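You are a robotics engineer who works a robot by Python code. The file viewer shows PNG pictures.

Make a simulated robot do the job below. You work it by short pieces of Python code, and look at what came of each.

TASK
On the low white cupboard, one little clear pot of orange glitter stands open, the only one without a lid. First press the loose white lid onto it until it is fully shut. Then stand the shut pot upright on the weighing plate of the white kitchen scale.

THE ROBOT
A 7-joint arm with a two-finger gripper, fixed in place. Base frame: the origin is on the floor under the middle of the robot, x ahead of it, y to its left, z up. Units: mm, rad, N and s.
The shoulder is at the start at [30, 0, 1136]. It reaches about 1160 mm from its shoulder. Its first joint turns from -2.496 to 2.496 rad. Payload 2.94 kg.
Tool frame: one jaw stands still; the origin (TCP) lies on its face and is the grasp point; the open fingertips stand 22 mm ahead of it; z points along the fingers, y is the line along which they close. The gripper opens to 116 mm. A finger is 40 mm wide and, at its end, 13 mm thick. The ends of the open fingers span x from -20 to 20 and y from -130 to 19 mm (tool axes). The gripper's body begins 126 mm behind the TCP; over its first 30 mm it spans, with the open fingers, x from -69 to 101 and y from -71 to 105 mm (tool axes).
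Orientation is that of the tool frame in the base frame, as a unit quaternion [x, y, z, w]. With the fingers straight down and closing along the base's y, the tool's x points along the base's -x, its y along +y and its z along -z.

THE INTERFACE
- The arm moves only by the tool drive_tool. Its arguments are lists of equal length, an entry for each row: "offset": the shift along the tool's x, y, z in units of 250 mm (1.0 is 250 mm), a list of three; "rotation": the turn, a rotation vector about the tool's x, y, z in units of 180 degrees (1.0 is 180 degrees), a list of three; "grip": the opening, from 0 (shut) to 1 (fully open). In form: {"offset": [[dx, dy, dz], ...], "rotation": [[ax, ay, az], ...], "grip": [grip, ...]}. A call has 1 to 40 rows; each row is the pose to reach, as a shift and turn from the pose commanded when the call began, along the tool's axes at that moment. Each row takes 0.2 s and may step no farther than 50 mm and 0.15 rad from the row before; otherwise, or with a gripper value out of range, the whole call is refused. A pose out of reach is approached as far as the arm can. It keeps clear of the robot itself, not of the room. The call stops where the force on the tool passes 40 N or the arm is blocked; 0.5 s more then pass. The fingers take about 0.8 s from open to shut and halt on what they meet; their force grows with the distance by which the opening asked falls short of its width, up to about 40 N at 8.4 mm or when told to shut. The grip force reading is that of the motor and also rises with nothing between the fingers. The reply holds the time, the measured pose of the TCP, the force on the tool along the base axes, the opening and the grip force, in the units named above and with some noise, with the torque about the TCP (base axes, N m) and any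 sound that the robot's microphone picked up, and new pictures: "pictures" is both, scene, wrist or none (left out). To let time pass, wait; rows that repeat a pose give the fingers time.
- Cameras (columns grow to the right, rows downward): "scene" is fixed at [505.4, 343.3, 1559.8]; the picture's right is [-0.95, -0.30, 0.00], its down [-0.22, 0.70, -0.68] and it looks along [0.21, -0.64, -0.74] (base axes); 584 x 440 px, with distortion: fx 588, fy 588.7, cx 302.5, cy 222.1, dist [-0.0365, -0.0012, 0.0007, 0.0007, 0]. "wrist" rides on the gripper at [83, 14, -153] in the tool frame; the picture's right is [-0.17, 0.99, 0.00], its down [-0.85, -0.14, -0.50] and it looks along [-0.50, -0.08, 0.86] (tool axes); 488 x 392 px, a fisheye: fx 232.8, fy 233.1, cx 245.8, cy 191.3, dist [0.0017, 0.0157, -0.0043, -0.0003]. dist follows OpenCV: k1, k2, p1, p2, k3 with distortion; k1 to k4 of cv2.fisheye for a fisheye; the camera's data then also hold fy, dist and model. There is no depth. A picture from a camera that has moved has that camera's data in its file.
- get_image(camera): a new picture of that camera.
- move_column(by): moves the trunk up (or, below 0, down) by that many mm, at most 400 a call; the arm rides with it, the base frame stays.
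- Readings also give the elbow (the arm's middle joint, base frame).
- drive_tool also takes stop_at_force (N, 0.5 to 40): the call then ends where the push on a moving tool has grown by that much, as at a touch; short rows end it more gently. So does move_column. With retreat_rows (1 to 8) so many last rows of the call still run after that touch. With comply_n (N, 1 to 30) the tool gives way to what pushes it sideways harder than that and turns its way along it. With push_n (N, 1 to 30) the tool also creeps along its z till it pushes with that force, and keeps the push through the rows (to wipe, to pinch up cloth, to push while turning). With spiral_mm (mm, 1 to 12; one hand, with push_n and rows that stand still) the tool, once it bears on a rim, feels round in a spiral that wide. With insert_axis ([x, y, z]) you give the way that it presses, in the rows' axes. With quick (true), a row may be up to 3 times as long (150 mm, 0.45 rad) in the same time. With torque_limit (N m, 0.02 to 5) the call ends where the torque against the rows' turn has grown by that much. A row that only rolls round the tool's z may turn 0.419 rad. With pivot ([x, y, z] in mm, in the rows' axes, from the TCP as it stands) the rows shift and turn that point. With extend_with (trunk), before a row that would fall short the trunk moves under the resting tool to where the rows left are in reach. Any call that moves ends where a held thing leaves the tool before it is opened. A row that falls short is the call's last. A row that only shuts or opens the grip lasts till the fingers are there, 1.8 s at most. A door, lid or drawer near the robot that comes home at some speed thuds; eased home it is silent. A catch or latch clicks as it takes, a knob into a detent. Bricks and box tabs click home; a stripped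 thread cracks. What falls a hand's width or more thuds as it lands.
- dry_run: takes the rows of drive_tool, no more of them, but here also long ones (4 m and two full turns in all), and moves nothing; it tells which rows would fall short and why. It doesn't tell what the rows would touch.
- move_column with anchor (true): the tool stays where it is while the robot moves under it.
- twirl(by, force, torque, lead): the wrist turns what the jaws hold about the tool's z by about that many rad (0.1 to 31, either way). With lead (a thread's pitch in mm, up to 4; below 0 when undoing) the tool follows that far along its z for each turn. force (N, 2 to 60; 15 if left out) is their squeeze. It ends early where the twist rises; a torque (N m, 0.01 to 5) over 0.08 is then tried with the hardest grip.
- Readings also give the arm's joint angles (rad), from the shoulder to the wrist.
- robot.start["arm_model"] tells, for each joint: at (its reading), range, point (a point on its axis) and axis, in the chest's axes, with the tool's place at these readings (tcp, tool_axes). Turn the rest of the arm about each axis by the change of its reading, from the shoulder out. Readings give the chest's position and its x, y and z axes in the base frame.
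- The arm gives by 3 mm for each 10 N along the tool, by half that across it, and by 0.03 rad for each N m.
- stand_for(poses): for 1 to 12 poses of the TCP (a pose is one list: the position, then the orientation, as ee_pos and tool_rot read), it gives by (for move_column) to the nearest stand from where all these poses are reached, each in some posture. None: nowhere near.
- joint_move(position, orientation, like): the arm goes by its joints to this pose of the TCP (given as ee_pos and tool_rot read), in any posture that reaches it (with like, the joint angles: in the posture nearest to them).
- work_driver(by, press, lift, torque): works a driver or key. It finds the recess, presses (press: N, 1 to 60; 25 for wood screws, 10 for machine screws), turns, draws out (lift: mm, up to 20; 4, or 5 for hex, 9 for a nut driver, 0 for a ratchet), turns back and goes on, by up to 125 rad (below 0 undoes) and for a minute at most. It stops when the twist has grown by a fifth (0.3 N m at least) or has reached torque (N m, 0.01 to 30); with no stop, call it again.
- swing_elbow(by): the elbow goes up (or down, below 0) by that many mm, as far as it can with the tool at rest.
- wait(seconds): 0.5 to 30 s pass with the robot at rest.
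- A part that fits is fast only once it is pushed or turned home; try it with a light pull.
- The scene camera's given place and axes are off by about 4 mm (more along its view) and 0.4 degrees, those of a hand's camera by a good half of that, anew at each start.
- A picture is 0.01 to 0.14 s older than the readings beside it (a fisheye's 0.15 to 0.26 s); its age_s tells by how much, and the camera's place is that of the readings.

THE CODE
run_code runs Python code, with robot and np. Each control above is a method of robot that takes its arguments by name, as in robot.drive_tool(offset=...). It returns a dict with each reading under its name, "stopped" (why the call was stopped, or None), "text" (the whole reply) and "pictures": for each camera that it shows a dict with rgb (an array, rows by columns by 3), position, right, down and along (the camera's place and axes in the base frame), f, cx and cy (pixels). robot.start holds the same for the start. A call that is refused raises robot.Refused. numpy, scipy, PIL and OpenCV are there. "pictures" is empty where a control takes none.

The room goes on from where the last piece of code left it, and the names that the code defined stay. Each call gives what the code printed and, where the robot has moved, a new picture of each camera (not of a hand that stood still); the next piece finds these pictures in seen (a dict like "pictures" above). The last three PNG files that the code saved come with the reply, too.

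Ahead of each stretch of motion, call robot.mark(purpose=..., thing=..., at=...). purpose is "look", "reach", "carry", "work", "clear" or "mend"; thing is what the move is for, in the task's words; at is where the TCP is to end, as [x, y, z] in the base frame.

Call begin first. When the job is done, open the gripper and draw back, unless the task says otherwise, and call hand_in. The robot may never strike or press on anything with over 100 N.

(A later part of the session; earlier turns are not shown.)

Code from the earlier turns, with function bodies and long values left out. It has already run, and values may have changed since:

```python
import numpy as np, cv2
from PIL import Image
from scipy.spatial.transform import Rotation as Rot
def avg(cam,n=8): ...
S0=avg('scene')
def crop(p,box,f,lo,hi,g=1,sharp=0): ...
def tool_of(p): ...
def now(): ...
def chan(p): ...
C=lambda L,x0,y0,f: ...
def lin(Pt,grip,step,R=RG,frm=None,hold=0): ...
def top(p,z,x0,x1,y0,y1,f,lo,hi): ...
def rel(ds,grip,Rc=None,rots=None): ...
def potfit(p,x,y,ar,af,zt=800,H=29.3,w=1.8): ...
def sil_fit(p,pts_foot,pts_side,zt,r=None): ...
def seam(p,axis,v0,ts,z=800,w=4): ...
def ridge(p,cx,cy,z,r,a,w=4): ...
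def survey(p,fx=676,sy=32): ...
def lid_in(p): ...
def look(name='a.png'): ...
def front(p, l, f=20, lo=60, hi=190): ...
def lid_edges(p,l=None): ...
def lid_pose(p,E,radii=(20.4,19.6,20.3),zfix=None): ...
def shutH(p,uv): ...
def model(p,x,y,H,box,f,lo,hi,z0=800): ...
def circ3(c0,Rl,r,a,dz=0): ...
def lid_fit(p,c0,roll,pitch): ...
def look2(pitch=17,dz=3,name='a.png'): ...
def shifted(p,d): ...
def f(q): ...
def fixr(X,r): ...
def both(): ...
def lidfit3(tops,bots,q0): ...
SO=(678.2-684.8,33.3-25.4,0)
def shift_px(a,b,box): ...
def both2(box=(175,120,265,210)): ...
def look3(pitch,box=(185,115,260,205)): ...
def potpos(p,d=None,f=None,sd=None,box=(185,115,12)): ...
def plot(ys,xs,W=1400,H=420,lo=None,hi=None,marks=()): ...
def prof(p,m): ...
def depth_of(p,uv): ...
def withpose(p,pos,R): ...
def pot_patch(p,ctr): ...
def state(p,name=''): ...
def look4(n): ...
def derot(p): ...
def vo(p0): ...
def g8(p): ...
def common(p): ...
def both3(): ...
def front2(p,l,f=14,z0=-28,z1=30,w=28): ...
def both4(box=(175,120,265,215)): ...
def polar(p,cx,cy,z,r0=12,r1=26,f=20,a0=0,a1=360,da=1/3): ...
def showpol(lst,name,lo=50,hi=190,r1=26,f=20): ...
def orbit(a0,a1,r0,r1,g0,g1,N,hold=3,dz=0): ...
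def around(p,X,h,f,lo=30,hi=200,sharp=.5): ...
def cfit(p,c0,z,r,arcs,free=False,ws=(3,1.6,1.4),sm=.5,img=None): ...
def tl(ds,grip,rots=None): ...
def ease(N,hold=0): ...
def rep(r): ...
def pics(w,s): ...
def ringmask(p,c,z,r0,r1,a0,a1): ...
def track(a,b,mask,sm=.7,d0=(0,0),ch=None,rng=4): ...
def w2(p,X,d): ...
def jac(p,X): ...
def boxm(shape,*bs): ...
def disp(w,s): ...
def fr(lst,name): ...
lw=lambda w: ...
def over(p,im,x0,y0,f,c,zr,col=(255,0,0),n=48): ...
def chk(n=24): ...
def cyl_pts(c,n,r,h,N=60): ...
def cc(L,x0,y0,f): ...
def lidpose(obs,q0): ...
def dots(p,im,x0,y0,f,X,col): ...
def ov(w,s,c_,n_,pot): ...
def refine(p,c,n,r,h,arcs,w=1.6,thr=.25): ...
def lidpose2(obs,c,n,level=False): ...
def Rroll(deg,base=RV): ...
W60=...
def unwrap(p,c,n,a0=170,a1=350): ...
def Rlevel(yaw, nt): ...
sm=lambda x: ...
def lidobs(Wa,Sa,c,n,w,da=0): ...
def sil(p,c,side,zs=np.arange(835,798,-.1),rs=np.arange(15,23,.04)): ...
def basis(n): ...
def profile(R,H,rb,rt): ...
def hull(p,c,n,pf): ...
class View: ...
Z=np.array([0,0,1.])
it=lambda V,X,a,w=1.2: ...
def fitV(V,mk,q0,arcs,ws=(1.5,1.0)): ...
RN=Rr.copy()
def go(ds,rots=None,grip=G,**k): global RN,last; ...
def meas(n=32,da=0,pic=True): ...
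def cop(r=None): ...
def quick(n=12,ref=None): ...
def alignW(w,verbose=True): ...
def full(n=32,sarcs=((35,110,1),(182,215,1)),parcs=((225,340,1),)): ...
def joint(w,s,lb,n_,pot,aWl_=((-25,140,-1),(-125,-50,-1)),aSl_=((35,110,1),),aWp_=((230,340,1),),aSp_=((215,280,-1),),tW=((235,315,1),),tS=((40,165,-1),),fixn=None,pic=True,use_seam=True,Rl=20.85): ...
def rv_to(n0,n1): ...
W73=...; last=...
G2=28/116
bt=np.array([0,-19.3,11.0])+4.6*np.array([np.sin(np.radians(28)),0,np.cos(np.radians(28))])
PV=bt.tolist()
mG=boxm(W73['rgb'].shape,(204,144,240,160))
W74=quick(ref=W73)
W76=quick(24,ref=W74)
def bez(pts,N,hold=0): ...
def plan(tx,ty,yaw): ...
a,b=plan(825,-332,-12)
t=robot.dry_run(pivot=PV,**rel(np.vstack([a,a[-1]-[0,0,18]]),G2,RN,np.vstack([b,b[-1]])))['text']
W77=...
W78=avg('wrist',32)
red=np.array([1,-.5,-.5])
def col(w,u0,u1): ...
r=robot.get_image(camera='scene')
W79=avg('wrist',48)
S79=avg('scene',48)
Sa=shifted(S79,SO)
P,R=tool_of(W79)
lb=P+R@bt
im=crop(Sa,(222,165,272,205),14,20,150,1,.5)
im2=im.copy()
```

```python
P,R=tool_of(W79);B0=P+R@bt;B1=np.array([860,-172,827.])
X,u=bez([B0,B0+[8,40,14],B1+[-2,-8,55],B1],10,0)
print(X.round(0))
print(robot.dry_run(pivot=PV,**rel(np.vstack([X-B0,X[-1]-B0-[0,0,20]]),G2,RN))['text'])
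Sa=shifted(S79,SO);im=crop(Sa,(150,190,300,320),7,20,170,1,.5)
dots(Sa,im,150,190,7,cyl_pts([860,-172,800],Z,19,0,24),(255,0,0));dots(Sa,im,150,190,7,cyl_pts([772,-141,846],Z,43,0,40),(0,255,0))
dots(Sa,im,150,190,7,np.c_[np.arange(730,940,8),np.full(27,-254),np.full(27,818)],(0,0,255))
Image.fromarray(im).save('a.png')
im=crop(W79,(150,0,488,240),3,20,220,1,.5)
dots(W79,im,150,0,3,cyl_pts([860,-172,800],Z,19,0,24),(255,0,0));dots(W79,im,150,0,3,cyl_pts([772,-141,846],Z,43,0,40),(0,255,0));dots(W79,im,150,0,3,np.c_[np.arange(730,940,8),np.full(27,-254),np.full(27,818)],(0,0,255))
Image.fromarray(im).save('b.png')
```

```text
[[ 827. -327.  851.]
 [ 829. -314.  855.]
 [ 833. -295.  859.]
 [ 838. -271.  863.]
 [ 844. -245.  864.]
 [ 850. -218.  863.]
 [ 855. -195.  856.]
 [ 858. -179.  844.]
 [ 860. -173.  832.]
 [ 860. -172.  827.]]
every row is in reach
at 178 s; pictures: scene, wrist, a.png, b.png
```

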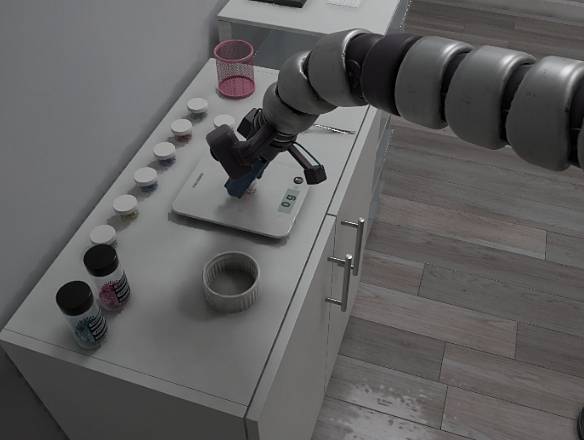

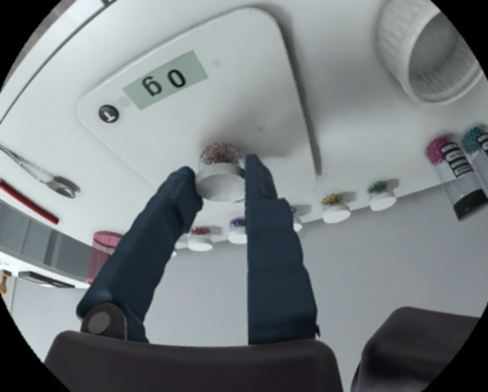

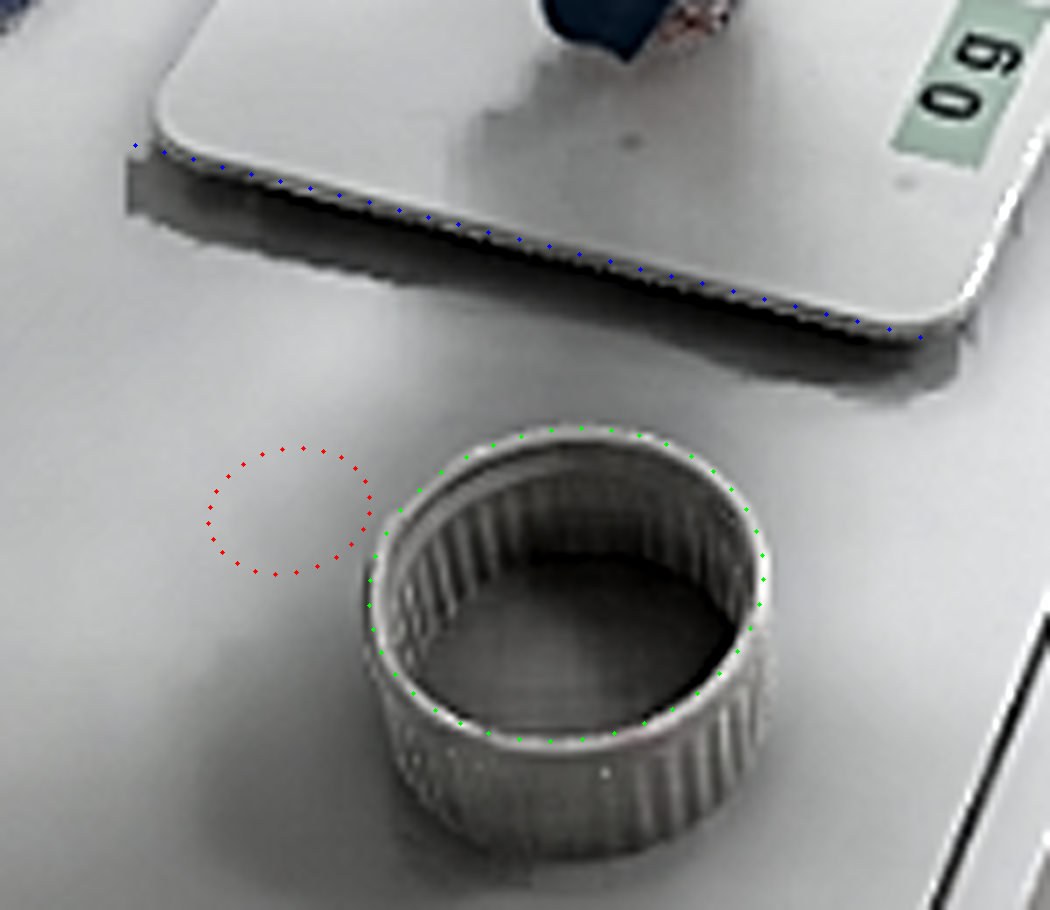

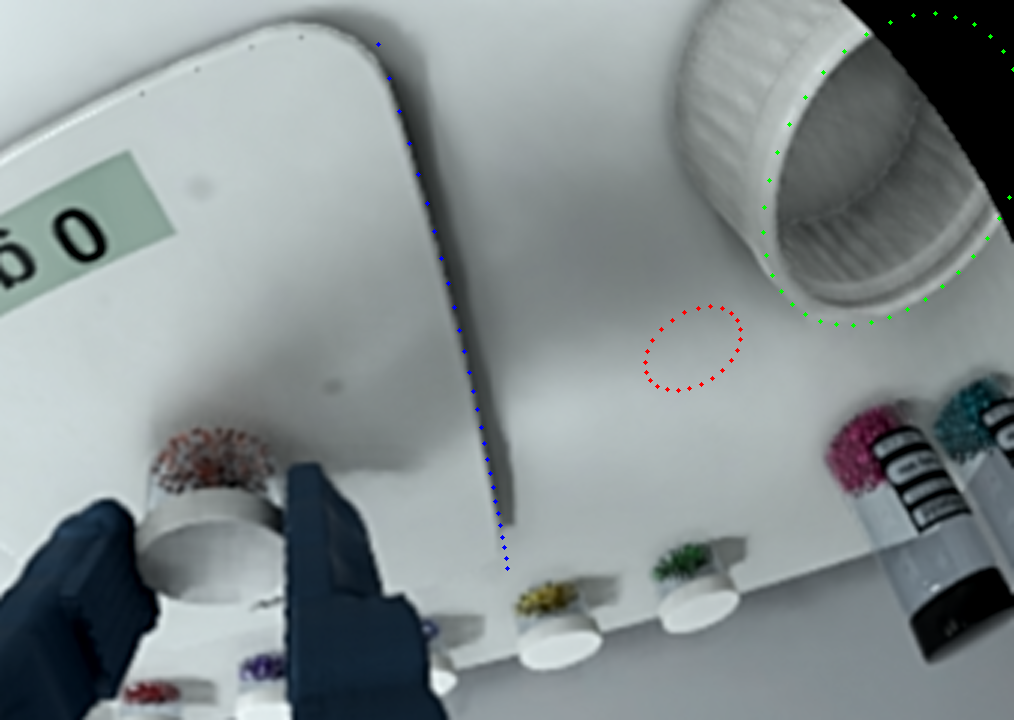

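```python
B1=np.array([861,-178,827.5])
X,u=bez([B0,B0+[8,40,12],B1+[-2,-8,52],B1],10,1)
t=robot.dry_run(pivot=PV,**rel(np.vstack([X-B0,X[-1]-B0-[0,0,20]]),G2,RN))['text'];print(t)
if t.startswith('every'):
    robot.mark(purpose='mend',thing='pot of orange glitter',at=(B1-RN@bt).round().tolist())
    go(X-B0,None,G2);W80=quick(24,ref=W79);print(track(W74,W80,mG,ch=red,rng=8));print(last['text'])
```

```text
every row is in reach
180.6 [858.7, -158.2, 844.8] F [-0.6, 1.0, 0.4] T [0.01, 0.0, -0.02] w 40.1 38.3 None []
lid bottom (read) [ 860.1 -178.4  827.5] n [ 0.004 -0.002  1.   ] pot px (array([-11.36,   9.66]), 12.09) lid px (array([-0.9 ,  0.22]), 6.29)
(array([-8.25,  6.23]), 5.66)
time: 180.6
ee_pos: [858.7, -158.2, 844.8]
tool_rot: [0.099, 0.966, -0.023, 0.239]
wrist_force: [-0.6, 1.0, 0.4]
wrist_torque: [0.01, 0.0, -0.02]
grip_width: 40.1
grasp_force: 38.3
joint angles: [0.115, 0.595, 0.047, 0.037, 0.031, 0.241, -0.014]
elbow: [519.6, -84.8, 1213.5]
joints allow a turn about the tool's z of: [3.142, -3.142]
trunk travel left (down, up): [-327.0, 163.0]
chest position: [4.1, -0.4, 1233.0]
chest axes: [[1.0, 0.0, -0.0027], [0.0, 1.0, 0.0006], [0.0027, -0.0006, 1.0]]
stops so far: 1, the hardest at 49 N
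at 181 s; pictures: scene, wrist, b.png
```

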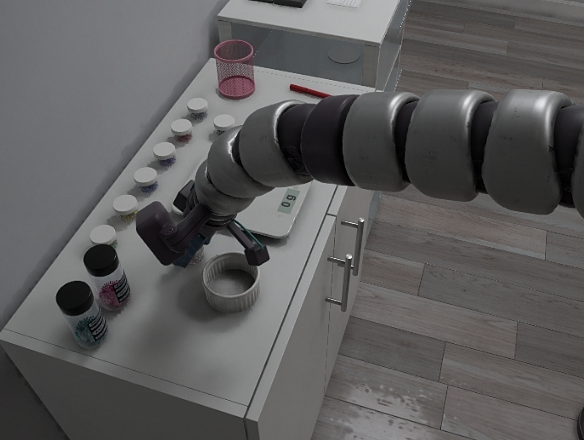

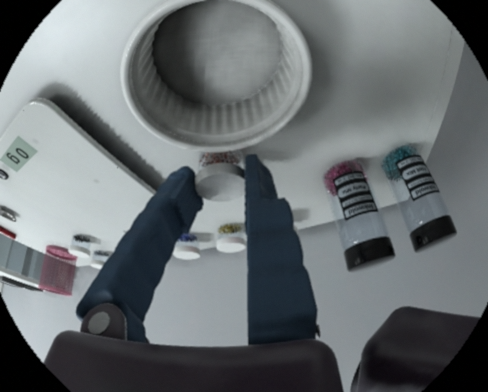

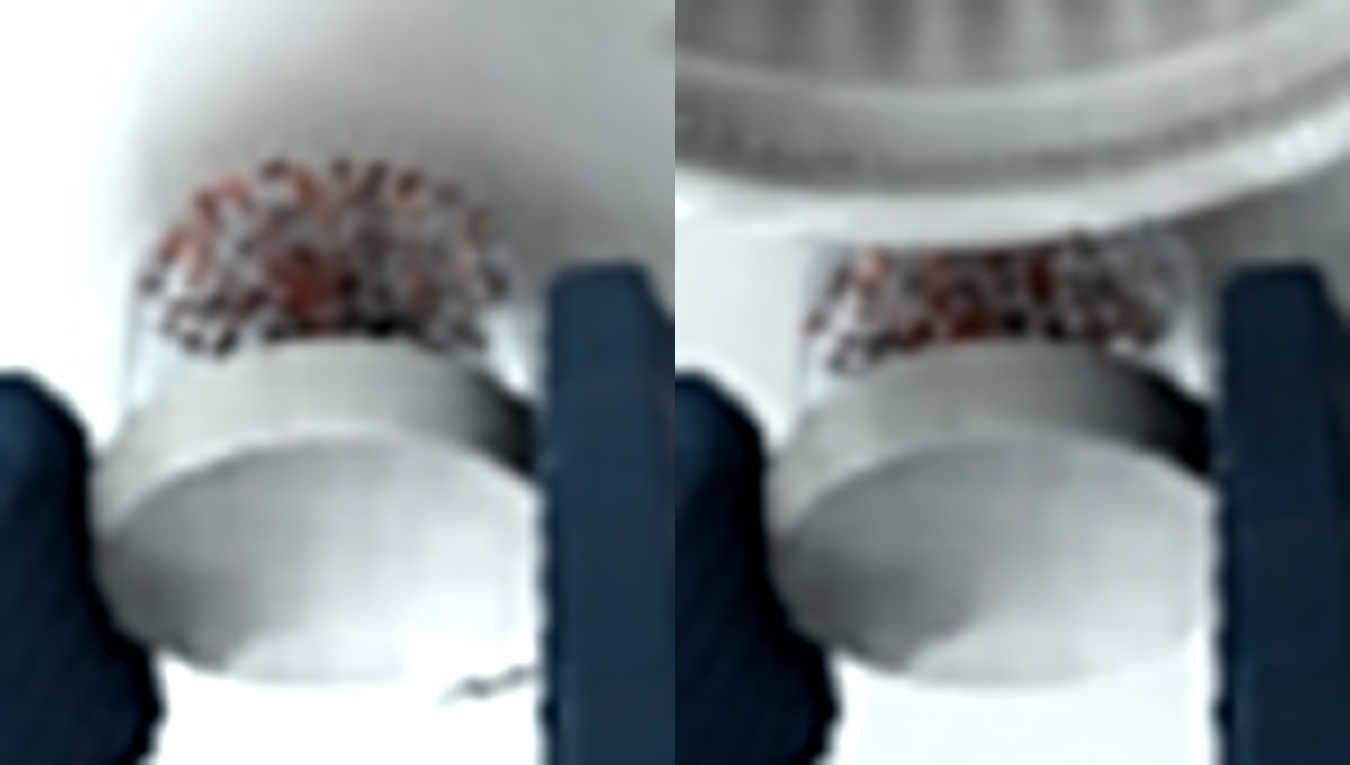

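```python
W80=avg('wrist',40);S80=avg('scene',40)
Image.fromarray(np.hstack([crop(x,(194,136,248,176),9,lo,hi,1,1) for x,lo,hi in ((W76,30,160),(W79,30,180),(W80,30,180))])).save('a.png')
mLft=boxm(W73['rgb'].shape,(200,150,212,163));mCen=boxm(W73['rgb'].shape,(213,151,230,158));mRgt=boxm(W73['rgb'].shape,(230,150,242,160))
for m in (mLft,mCen,mRgt): print(track(W79,W80,m,d0=(0,2),rng=3),track(W79,W80,m,ch=red,d0=(0,2),rng=3))
Sa=shifted(S80,SO);P,R=tool_of(W80);lb=P+R@bt;print(lb,P)
im=crop(Sa,(165,232,215,280),14,10,130,1,.5);im2=im.copy()
dots(Sa,im2,165,232,14,cyl_pts(lb,Z,20.7,0,40),(255,255,0));dots(Sa,im2,165,232,14,cyl_pts(lb,Z,18,21,40),(0,255,0))
dots(Sa,im2,165,232,14,np.array([P+R@np.array([x,y,21.3]) for x in (-17.5,17.5) for y in (1.8,10)]),(255,0,0))
Image.fromarray(np.hstack([im,im2])).save('b.png')
for w in (W79,W80,W76,W60):
    try: print(cfit(w,(772,-141),845.5,44,[(0,360,-1)],True,ws=(5,3,2)))
    except Exception as e: print(e)
```

```text
(array([-1.18,  4.1 ]), 5.4) (array([0.29, 3.35]), 2.41)
(array([-1.24,  3.86]), 4.27) (array([-1.92,  4.89]), 2.3)
(array([1.04, 0.12]), 5.42) (array([-0.73,  4.45]), 1.37)
[ 860.07667366 -178.41971179  827.53741711] [ 859.07678323 -158.5013236   841.8992529 ]
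[ 770.11 -140.82   44.29    0.7 ]
[ 771.7  -141.44   44.16    0.62]
[ 767.84 -138.84   44.4     0.48]
[ 770.72 -138.43   44.27    0.72]
at 181 s; pictures: a.png, b.png
```

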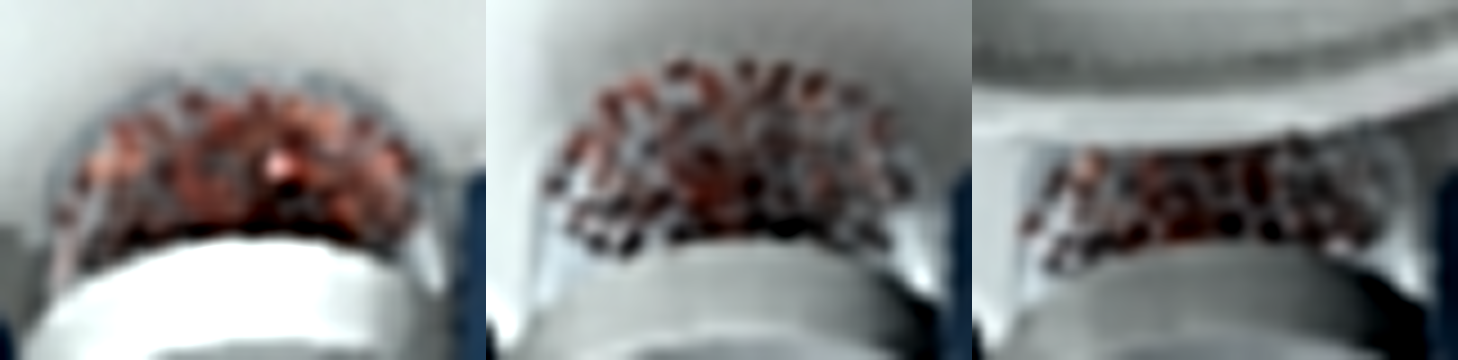

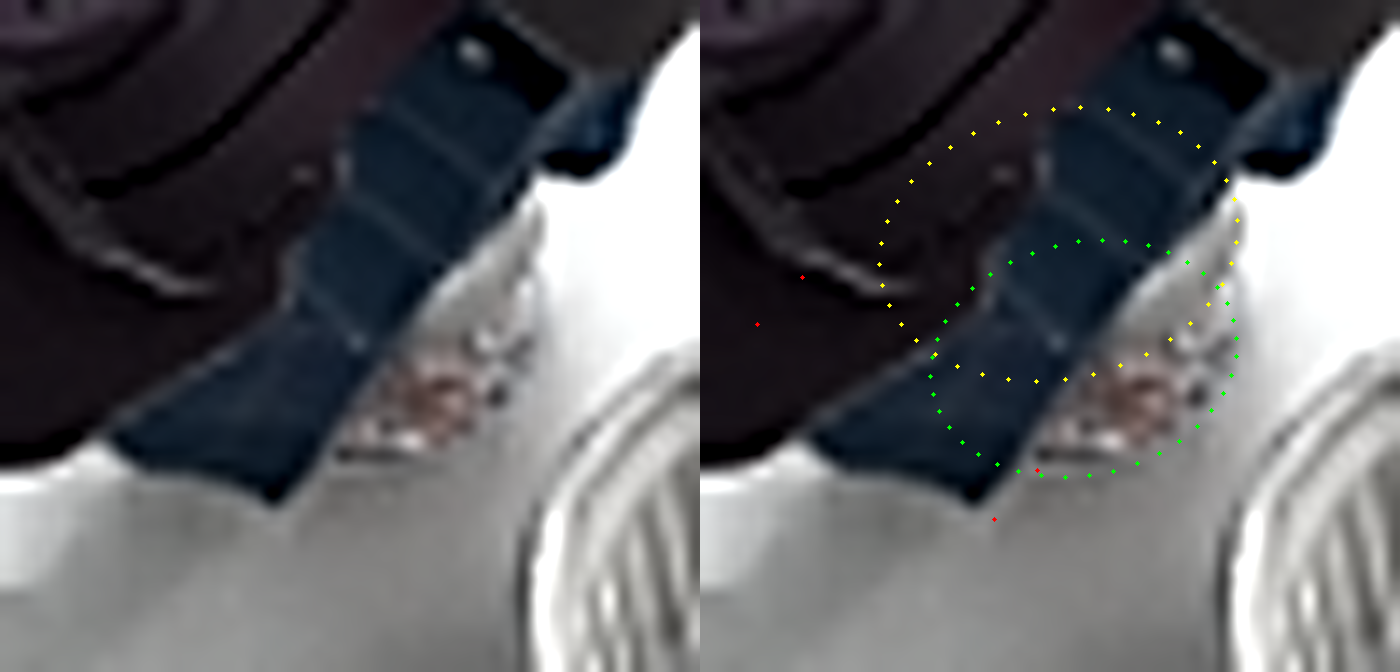

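```python
print({k:v for k,v in W80.items() if k in('age_s',)},W79.get('age_s'))
robot.mark(purpose='work',thing='white lid',at=[859,-158,835])
def gl(w,ref=None):
    ref=ref or W80;m=boxm(W73['rgb'].shape,(201,153,241,160))
    print('glitter px',track(ref,w,m,ch=red,rng=6),track(ref,w,m,rng=6))
z=np.r_[1.5,3,4.5,6,7,8,8,8]
go(np.c_[0*z,0*z,-z],None,G2);W81=quick(16,ref=W80);gl(W81)
z=np.r_[np.arange(1,8.1,1),8,8]
go(np.c_[-.17*z,.035*z,-z],None,G2);print('CoP',cop());W82=quick(16,ref=W80);gl(W82)
```

```text
{'age_s': 0.221} 0.228
182.3 [859.8, -158.5, 835.6] F [0.27, 0.05, 2.78] T [-0.09, 0.0, -0.02] w 40.1 37.9 None []
lid bottom (read) [ 860.6 -178.2  821.7] n [0.001 0.001 1.   ] pot px (array([3.26, 8.25]), 11.3) lid px (array([-0.56,  0.  ]), 3.34)
glitter px (array([-7.73,  7.76]), 3.76) (array([2.95, 7.66]), 16.24)
184.4 [860.0, -158.3, 835.1] F [-0.94, -0.22, 16.56] T [-0.26, -0.08, 0.0] w 40.1 38.4 None []
CoP [4.6 4.4]
lid bottom (read) [ 862.6 -178.6  820.5] n [-0.003  0.007  1.   ] pot px (array([ 2.17, -4.01]), 14.35) lid px (array([-0.74,  0.01]), 4.17)
glitter px (array([ 6.14, -1.37]), 4.13) (array([-0.84, -1.1 ]), 16.93)
at 184 s; pictures: scene, wrist, b.png
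```

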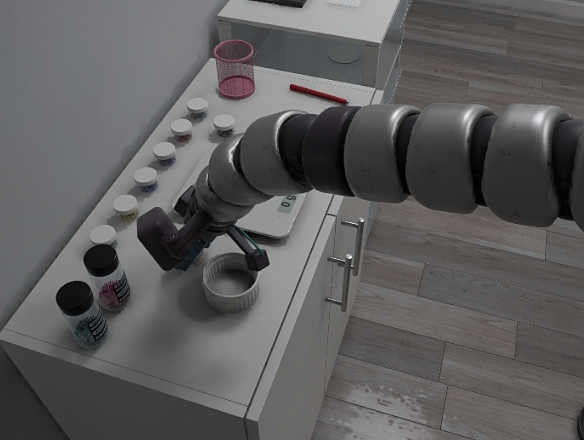

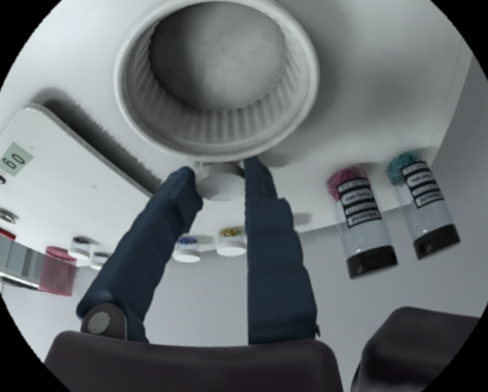

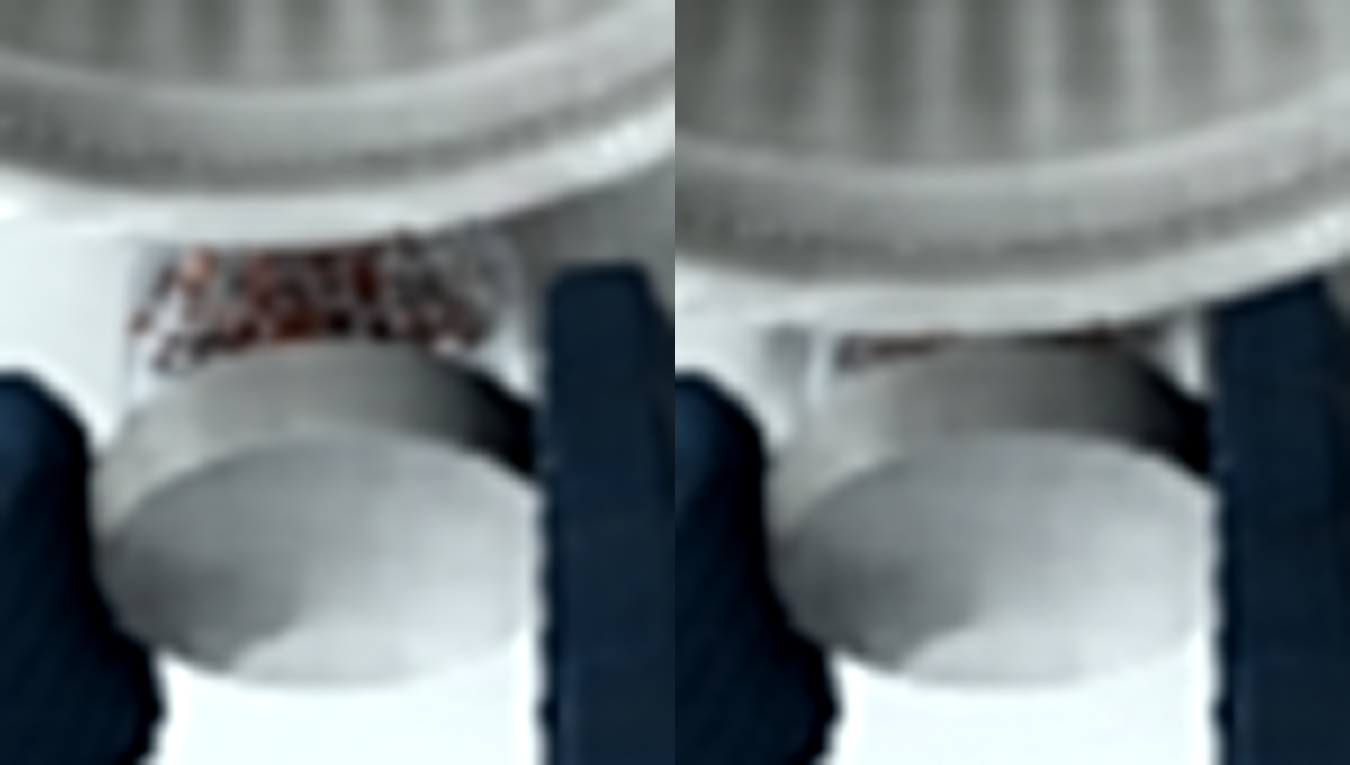

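```python
Bc=np.array([860.1-1.36,-178.4+.28,827.5-16]);B0=np.array([860.1,-178.4,824.]);B1=np.array([825,-332,847.])
X,u=bez([B0,B0+[-1,-4,58],B1+[8,40,32],B1],14,2)
X=np.vstack([Bc+(B0-Bc)*np.array([[.25],[.6],[1]]),X])
t=robot.dry_run(pivot=PV,**rel(np.vstack([X-Bc,X[-1]-Bc-[0,0,12]]),G2,RN))['text'];print(t);print(X.round(0)[3:14])
if t.startswith('every'):
    robot.mark(purpose='carry',thing='shut pot of orange glitter',at=(np.array([825,-332,839.5])-RN@bt).round().tolist())
    go(X-Bc,None,G2);W83=quick(24,ref=W79);print(track(W74,W83,mG,ch=red,rng=6))
```

```text
every row is in reach
[[ 860. -179.  827.]
 [ 860. -180.  834.]
 [ 858. -185.  844.]
 [ 856. -195.  855.]
 [ 853. -210.  862.]
 [ 848. -228.  867.]
 [ 844. -247.  870.]
 [ 840. -266.  869.]
 [ 835. -284.  867.]
 [ 832. -300.  863.]
 [ 829. -314.  858.]]
188.4 [824.2, -312.4, 861.5] F [-0.26, 0.15, -0.28] T [0.02, -0.01, 0.01] w 40.1 38.2 None []
lid bottom (read) [ 827.  -332.8  845.8] n [ 0.004 -0.004  1.   ] pot px (array([-0.46,  1.81]), 5.72) lid px (array([ 0.11, -0.03]), 1.55)
(array([-1.47, -0.57]), 3.72)
at 188 s; pictures: scene, wrist, b.png
```

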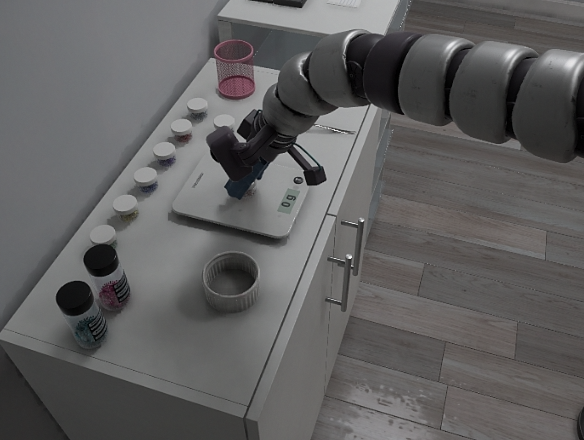

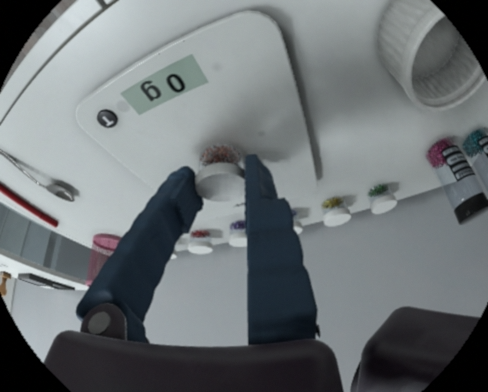

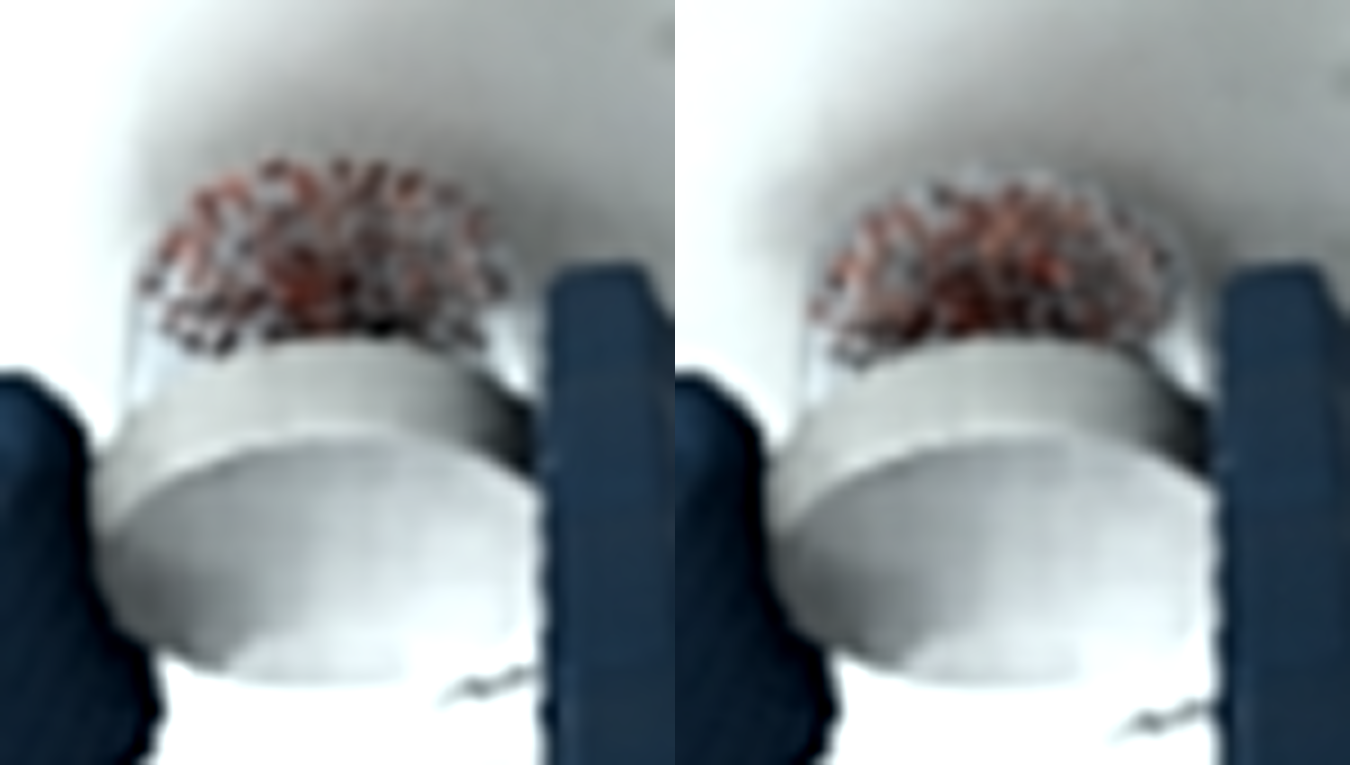

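```python
w=avg('wrist',16);print(track(W74,w,mG,ch=red,rng=6),track(W76,w,mG,ch=red,rng=6))
z=np.arange(1,11.1,1)
go(np.c_[0*z,0*z,-z],None,G2,stop_at_force=2.5);W84=quick(24,ref=W83);print(track(W74,W84,mG,ch=red,rng=6));print(last['text'])
```

```text
(array([-1.48, -0.57]), 3.7) (array([-1.07, -0.14]), 4.83)
190.9 [824.1, -311.2, 854.3] F [-0.7, 0.0, 1.1] T [-0.02, 0.01, -0.04] w 40.1 38.5 stopped in row 10: the force on the tool changed by as much as was asked; the commanded pose now lies on the row's line, as far along as the tool got []
lid bottom (read) [ 826.3 -333.8  840.3] n [ 0.004 -0.002  1.   ] pot px (array([0.16, 0.31]), 3.06) lid px (array([-0.05, -0.03]), 1.36)
(array([-1.35,  0.07]), 3.64)
time: 190.9
ee_pos: [824.1, -311.2, 854.3]
tool_rot: [0.101, 0.966, -0.024, 0.238]
wrist_force: [-0.7, 0.0, 1.1]
wrist_torque: [-0.02, 0.01, -0.04]
grip_width: 40.1
grasp_force: 38.5
joint angles: [0.372, 0.623, 0.028, -0.019, 0.154, 0.295, -0.283]
elbow: [486.0, -197.0, 1201.0]
joints allow a turn about the tool's z of: [3.316, -2.793]
trunk travel left (down, up): [-328.0, 162.0]
chest position: [3.6, -1.1, 1233.7]
chest axes: [[1.0, 0.0, -0.0024], [0.0, 1.0, 0.0012], [0.0024, -0.0012, 1.0]]
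stops so far: 1, the hardest at 49 N
stopped in row 10: the force on the tool changed by as much as was asked; the commanded pose now lies on the row's line, as far along as the tool got
at 191 s; pictures: scene, wrist, b.png
```

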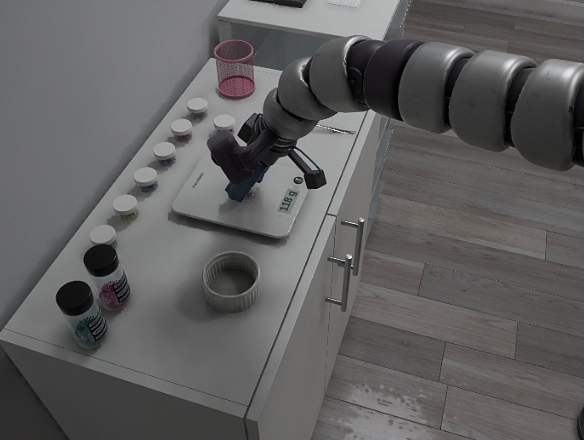

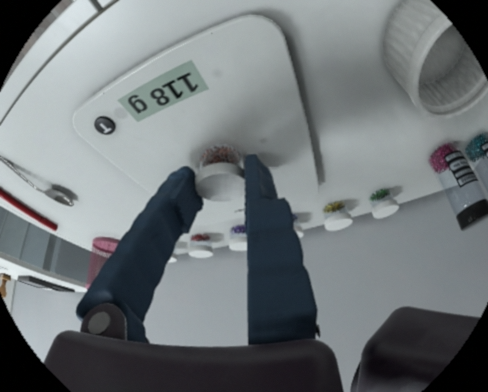

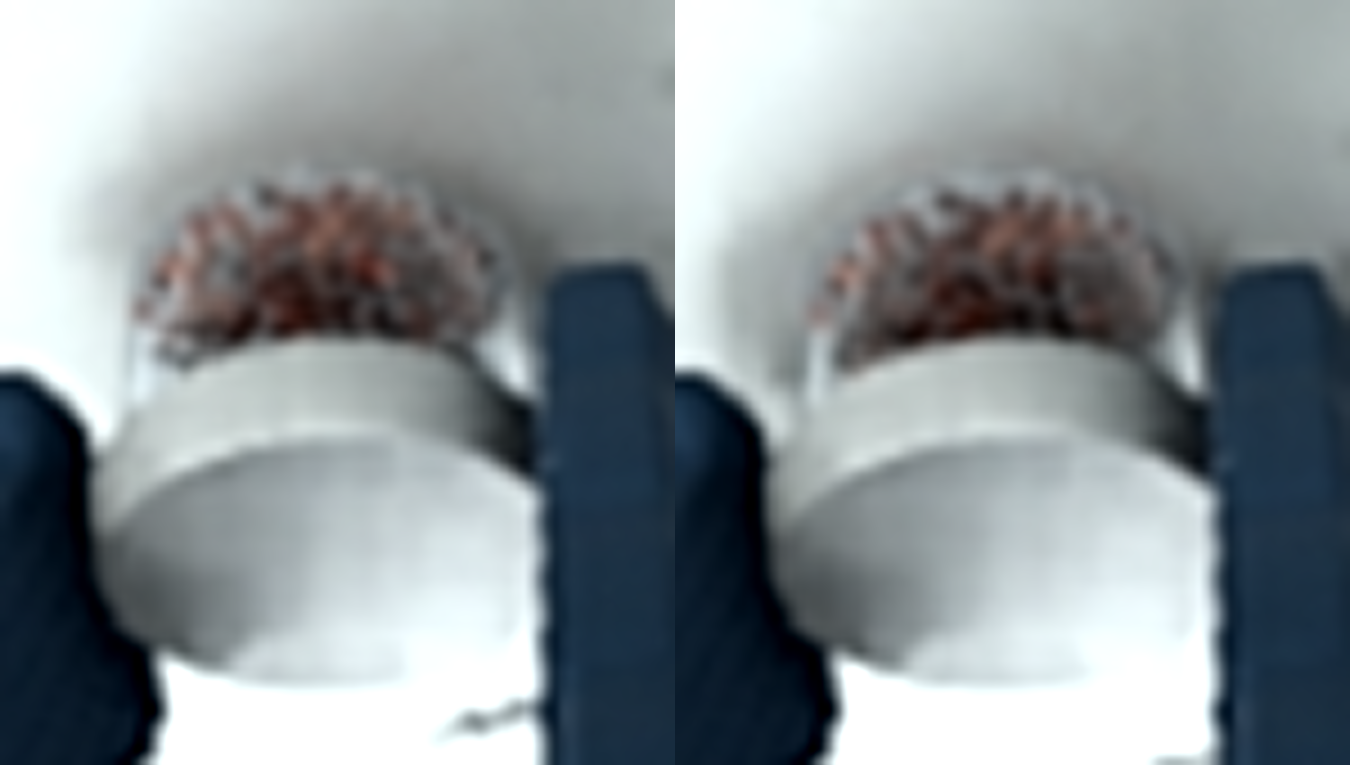

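```python
y=RN[:,1];end=7*y+np.array([-50,11,105.])
robot.mark(purpose='clear',thing='shut pot of orange glitter',at=(np.array(last['ee_pos'])+end).round().tolist())
u=ease(8,1)
ds=np.vstack([0*y,.5*y,3*y,6*y+[0,0,1],7*y+u[:,None]*(end-7*y)]);g=np.r_[40,50,58,62,64+0*u]/116
t=robot.dry_run(**rel(ds,g,RN))['text'];print(t)
if t.startswith('every'):
    go(ds,None,g);print(last['text'])
    W85=avg('wrist',24);S85=avg('scene',32)
    Image.fromarray(crop(S85,(130,130,320,250),7,20,170,1,.5)).save('a.png')
    Image.fromarray(around(W85,(826,-333,835),40,11,30,210)).save('b.png')
    Image.fromarray(np.hstack([S0['rgb'],S85['rgb']])).save('c.png')
```

```text
every row is in reach
194.6 [776.4, -294.7, 958.2] F [-0.6, 0.2, -0.1] T [0.01, 0.01, 0.01] w 64.8 0.2 None []
time: 194.6
ee_pos: [776.4, -294.7, 958.2]
tool_rot: [0.102, 0.965, -0.023, 0.239]
wrist_force: [-0.6, 0.2, -0.1]
wrist_torque: [0.01, 0.01, 0.01]
grip_width: 64.8
grasp_force: 0.2
joint angles: [0.407, 0.438, 0.009, 0.204, 0.192, 0.183, -0.356]
elbow: [469.0, -193.8, 1362.5]
joints allow a turn about the tool's z of: [3.491, -2.967]
trunk travel left (down, up): [-328.0, 162.0]
chest position: [3.5, -1.1, 1233.7]
chest axes: [[1.0, 0.0, -0.0024], [0.0, 1.0, 0.0012], [0.0024, -0.0012, 1.0]]
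stops so far: 1, the hardest at 49 N
at 195 s; pictures: scene, wrist, a.png, b.png, c.png
```

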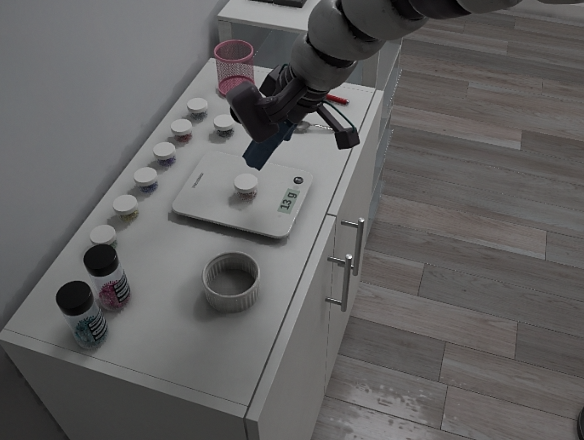

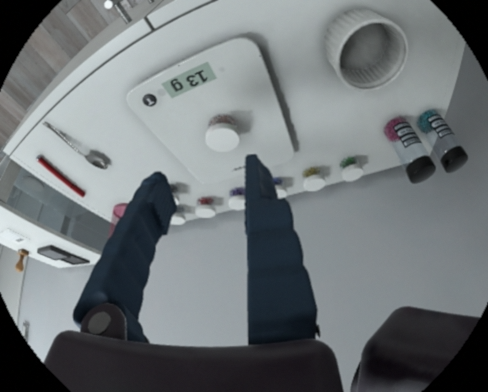

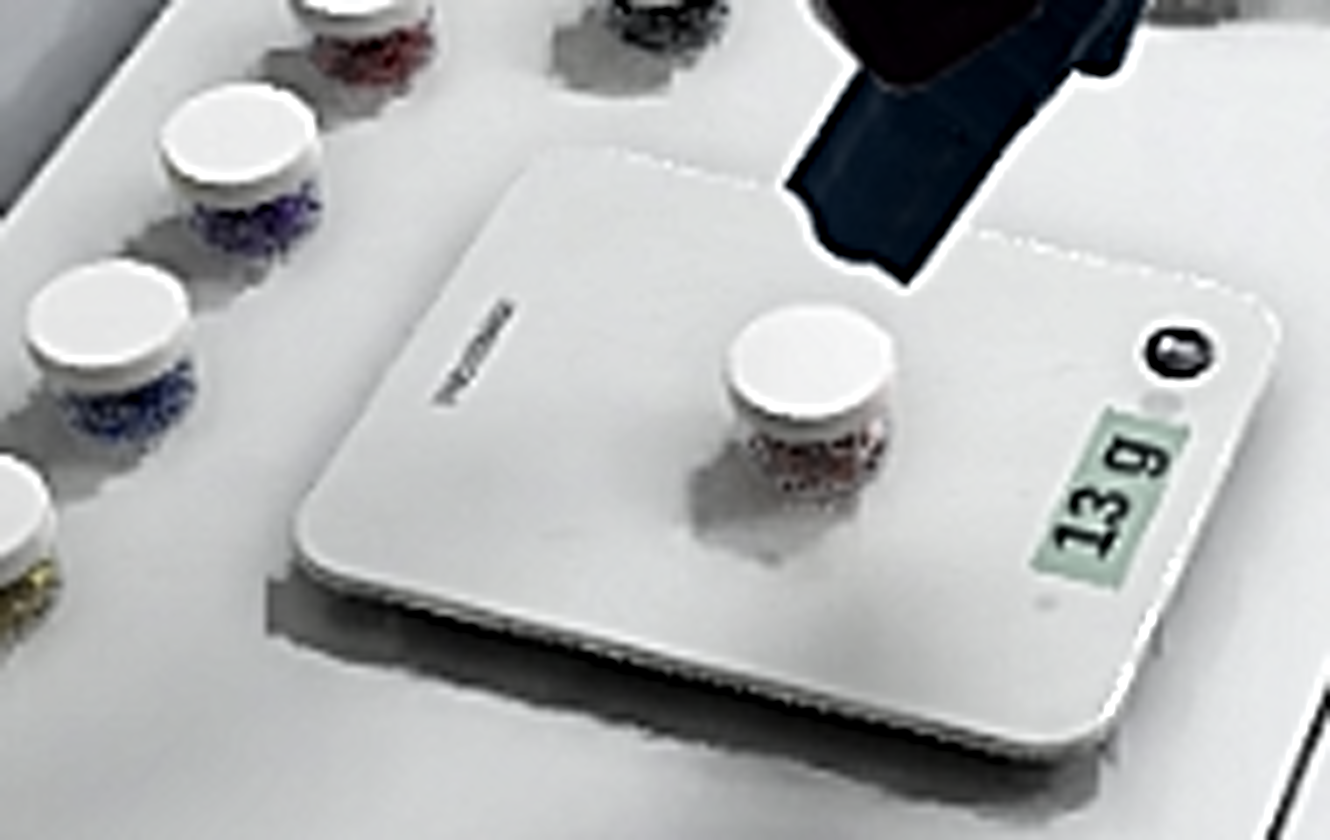

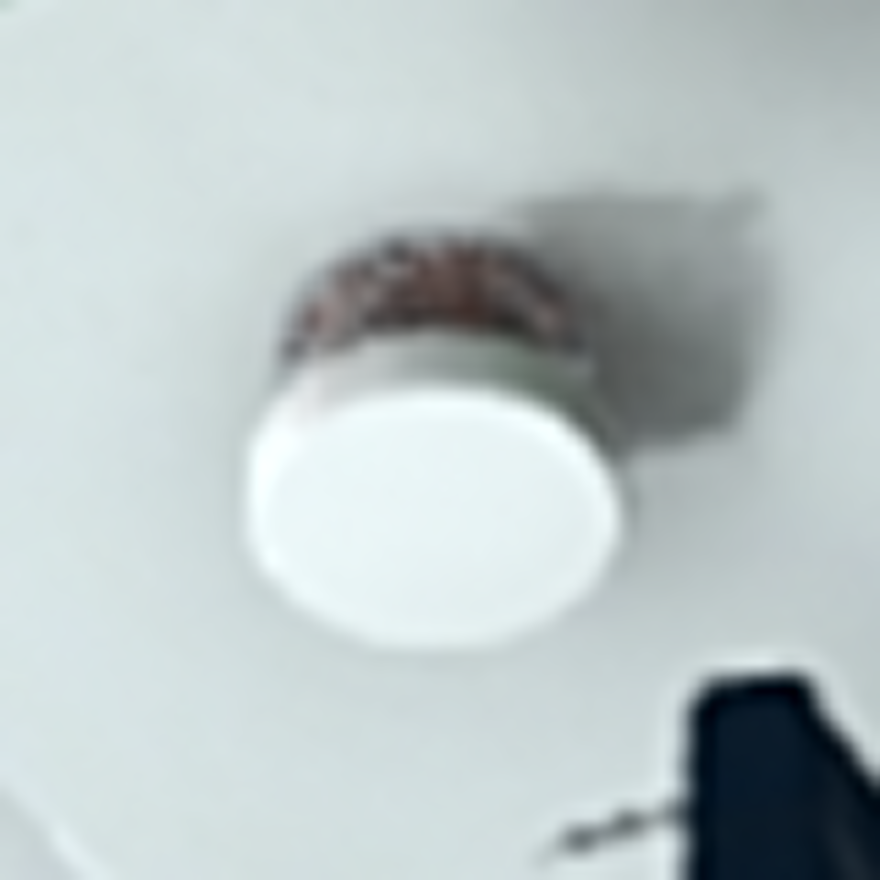

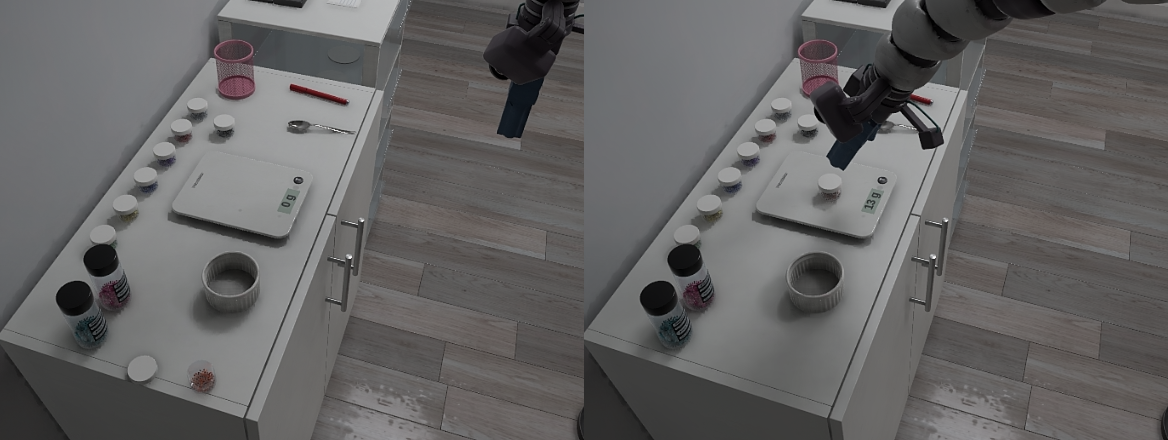

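Request:
hand_in()

```text
Handed in.
```

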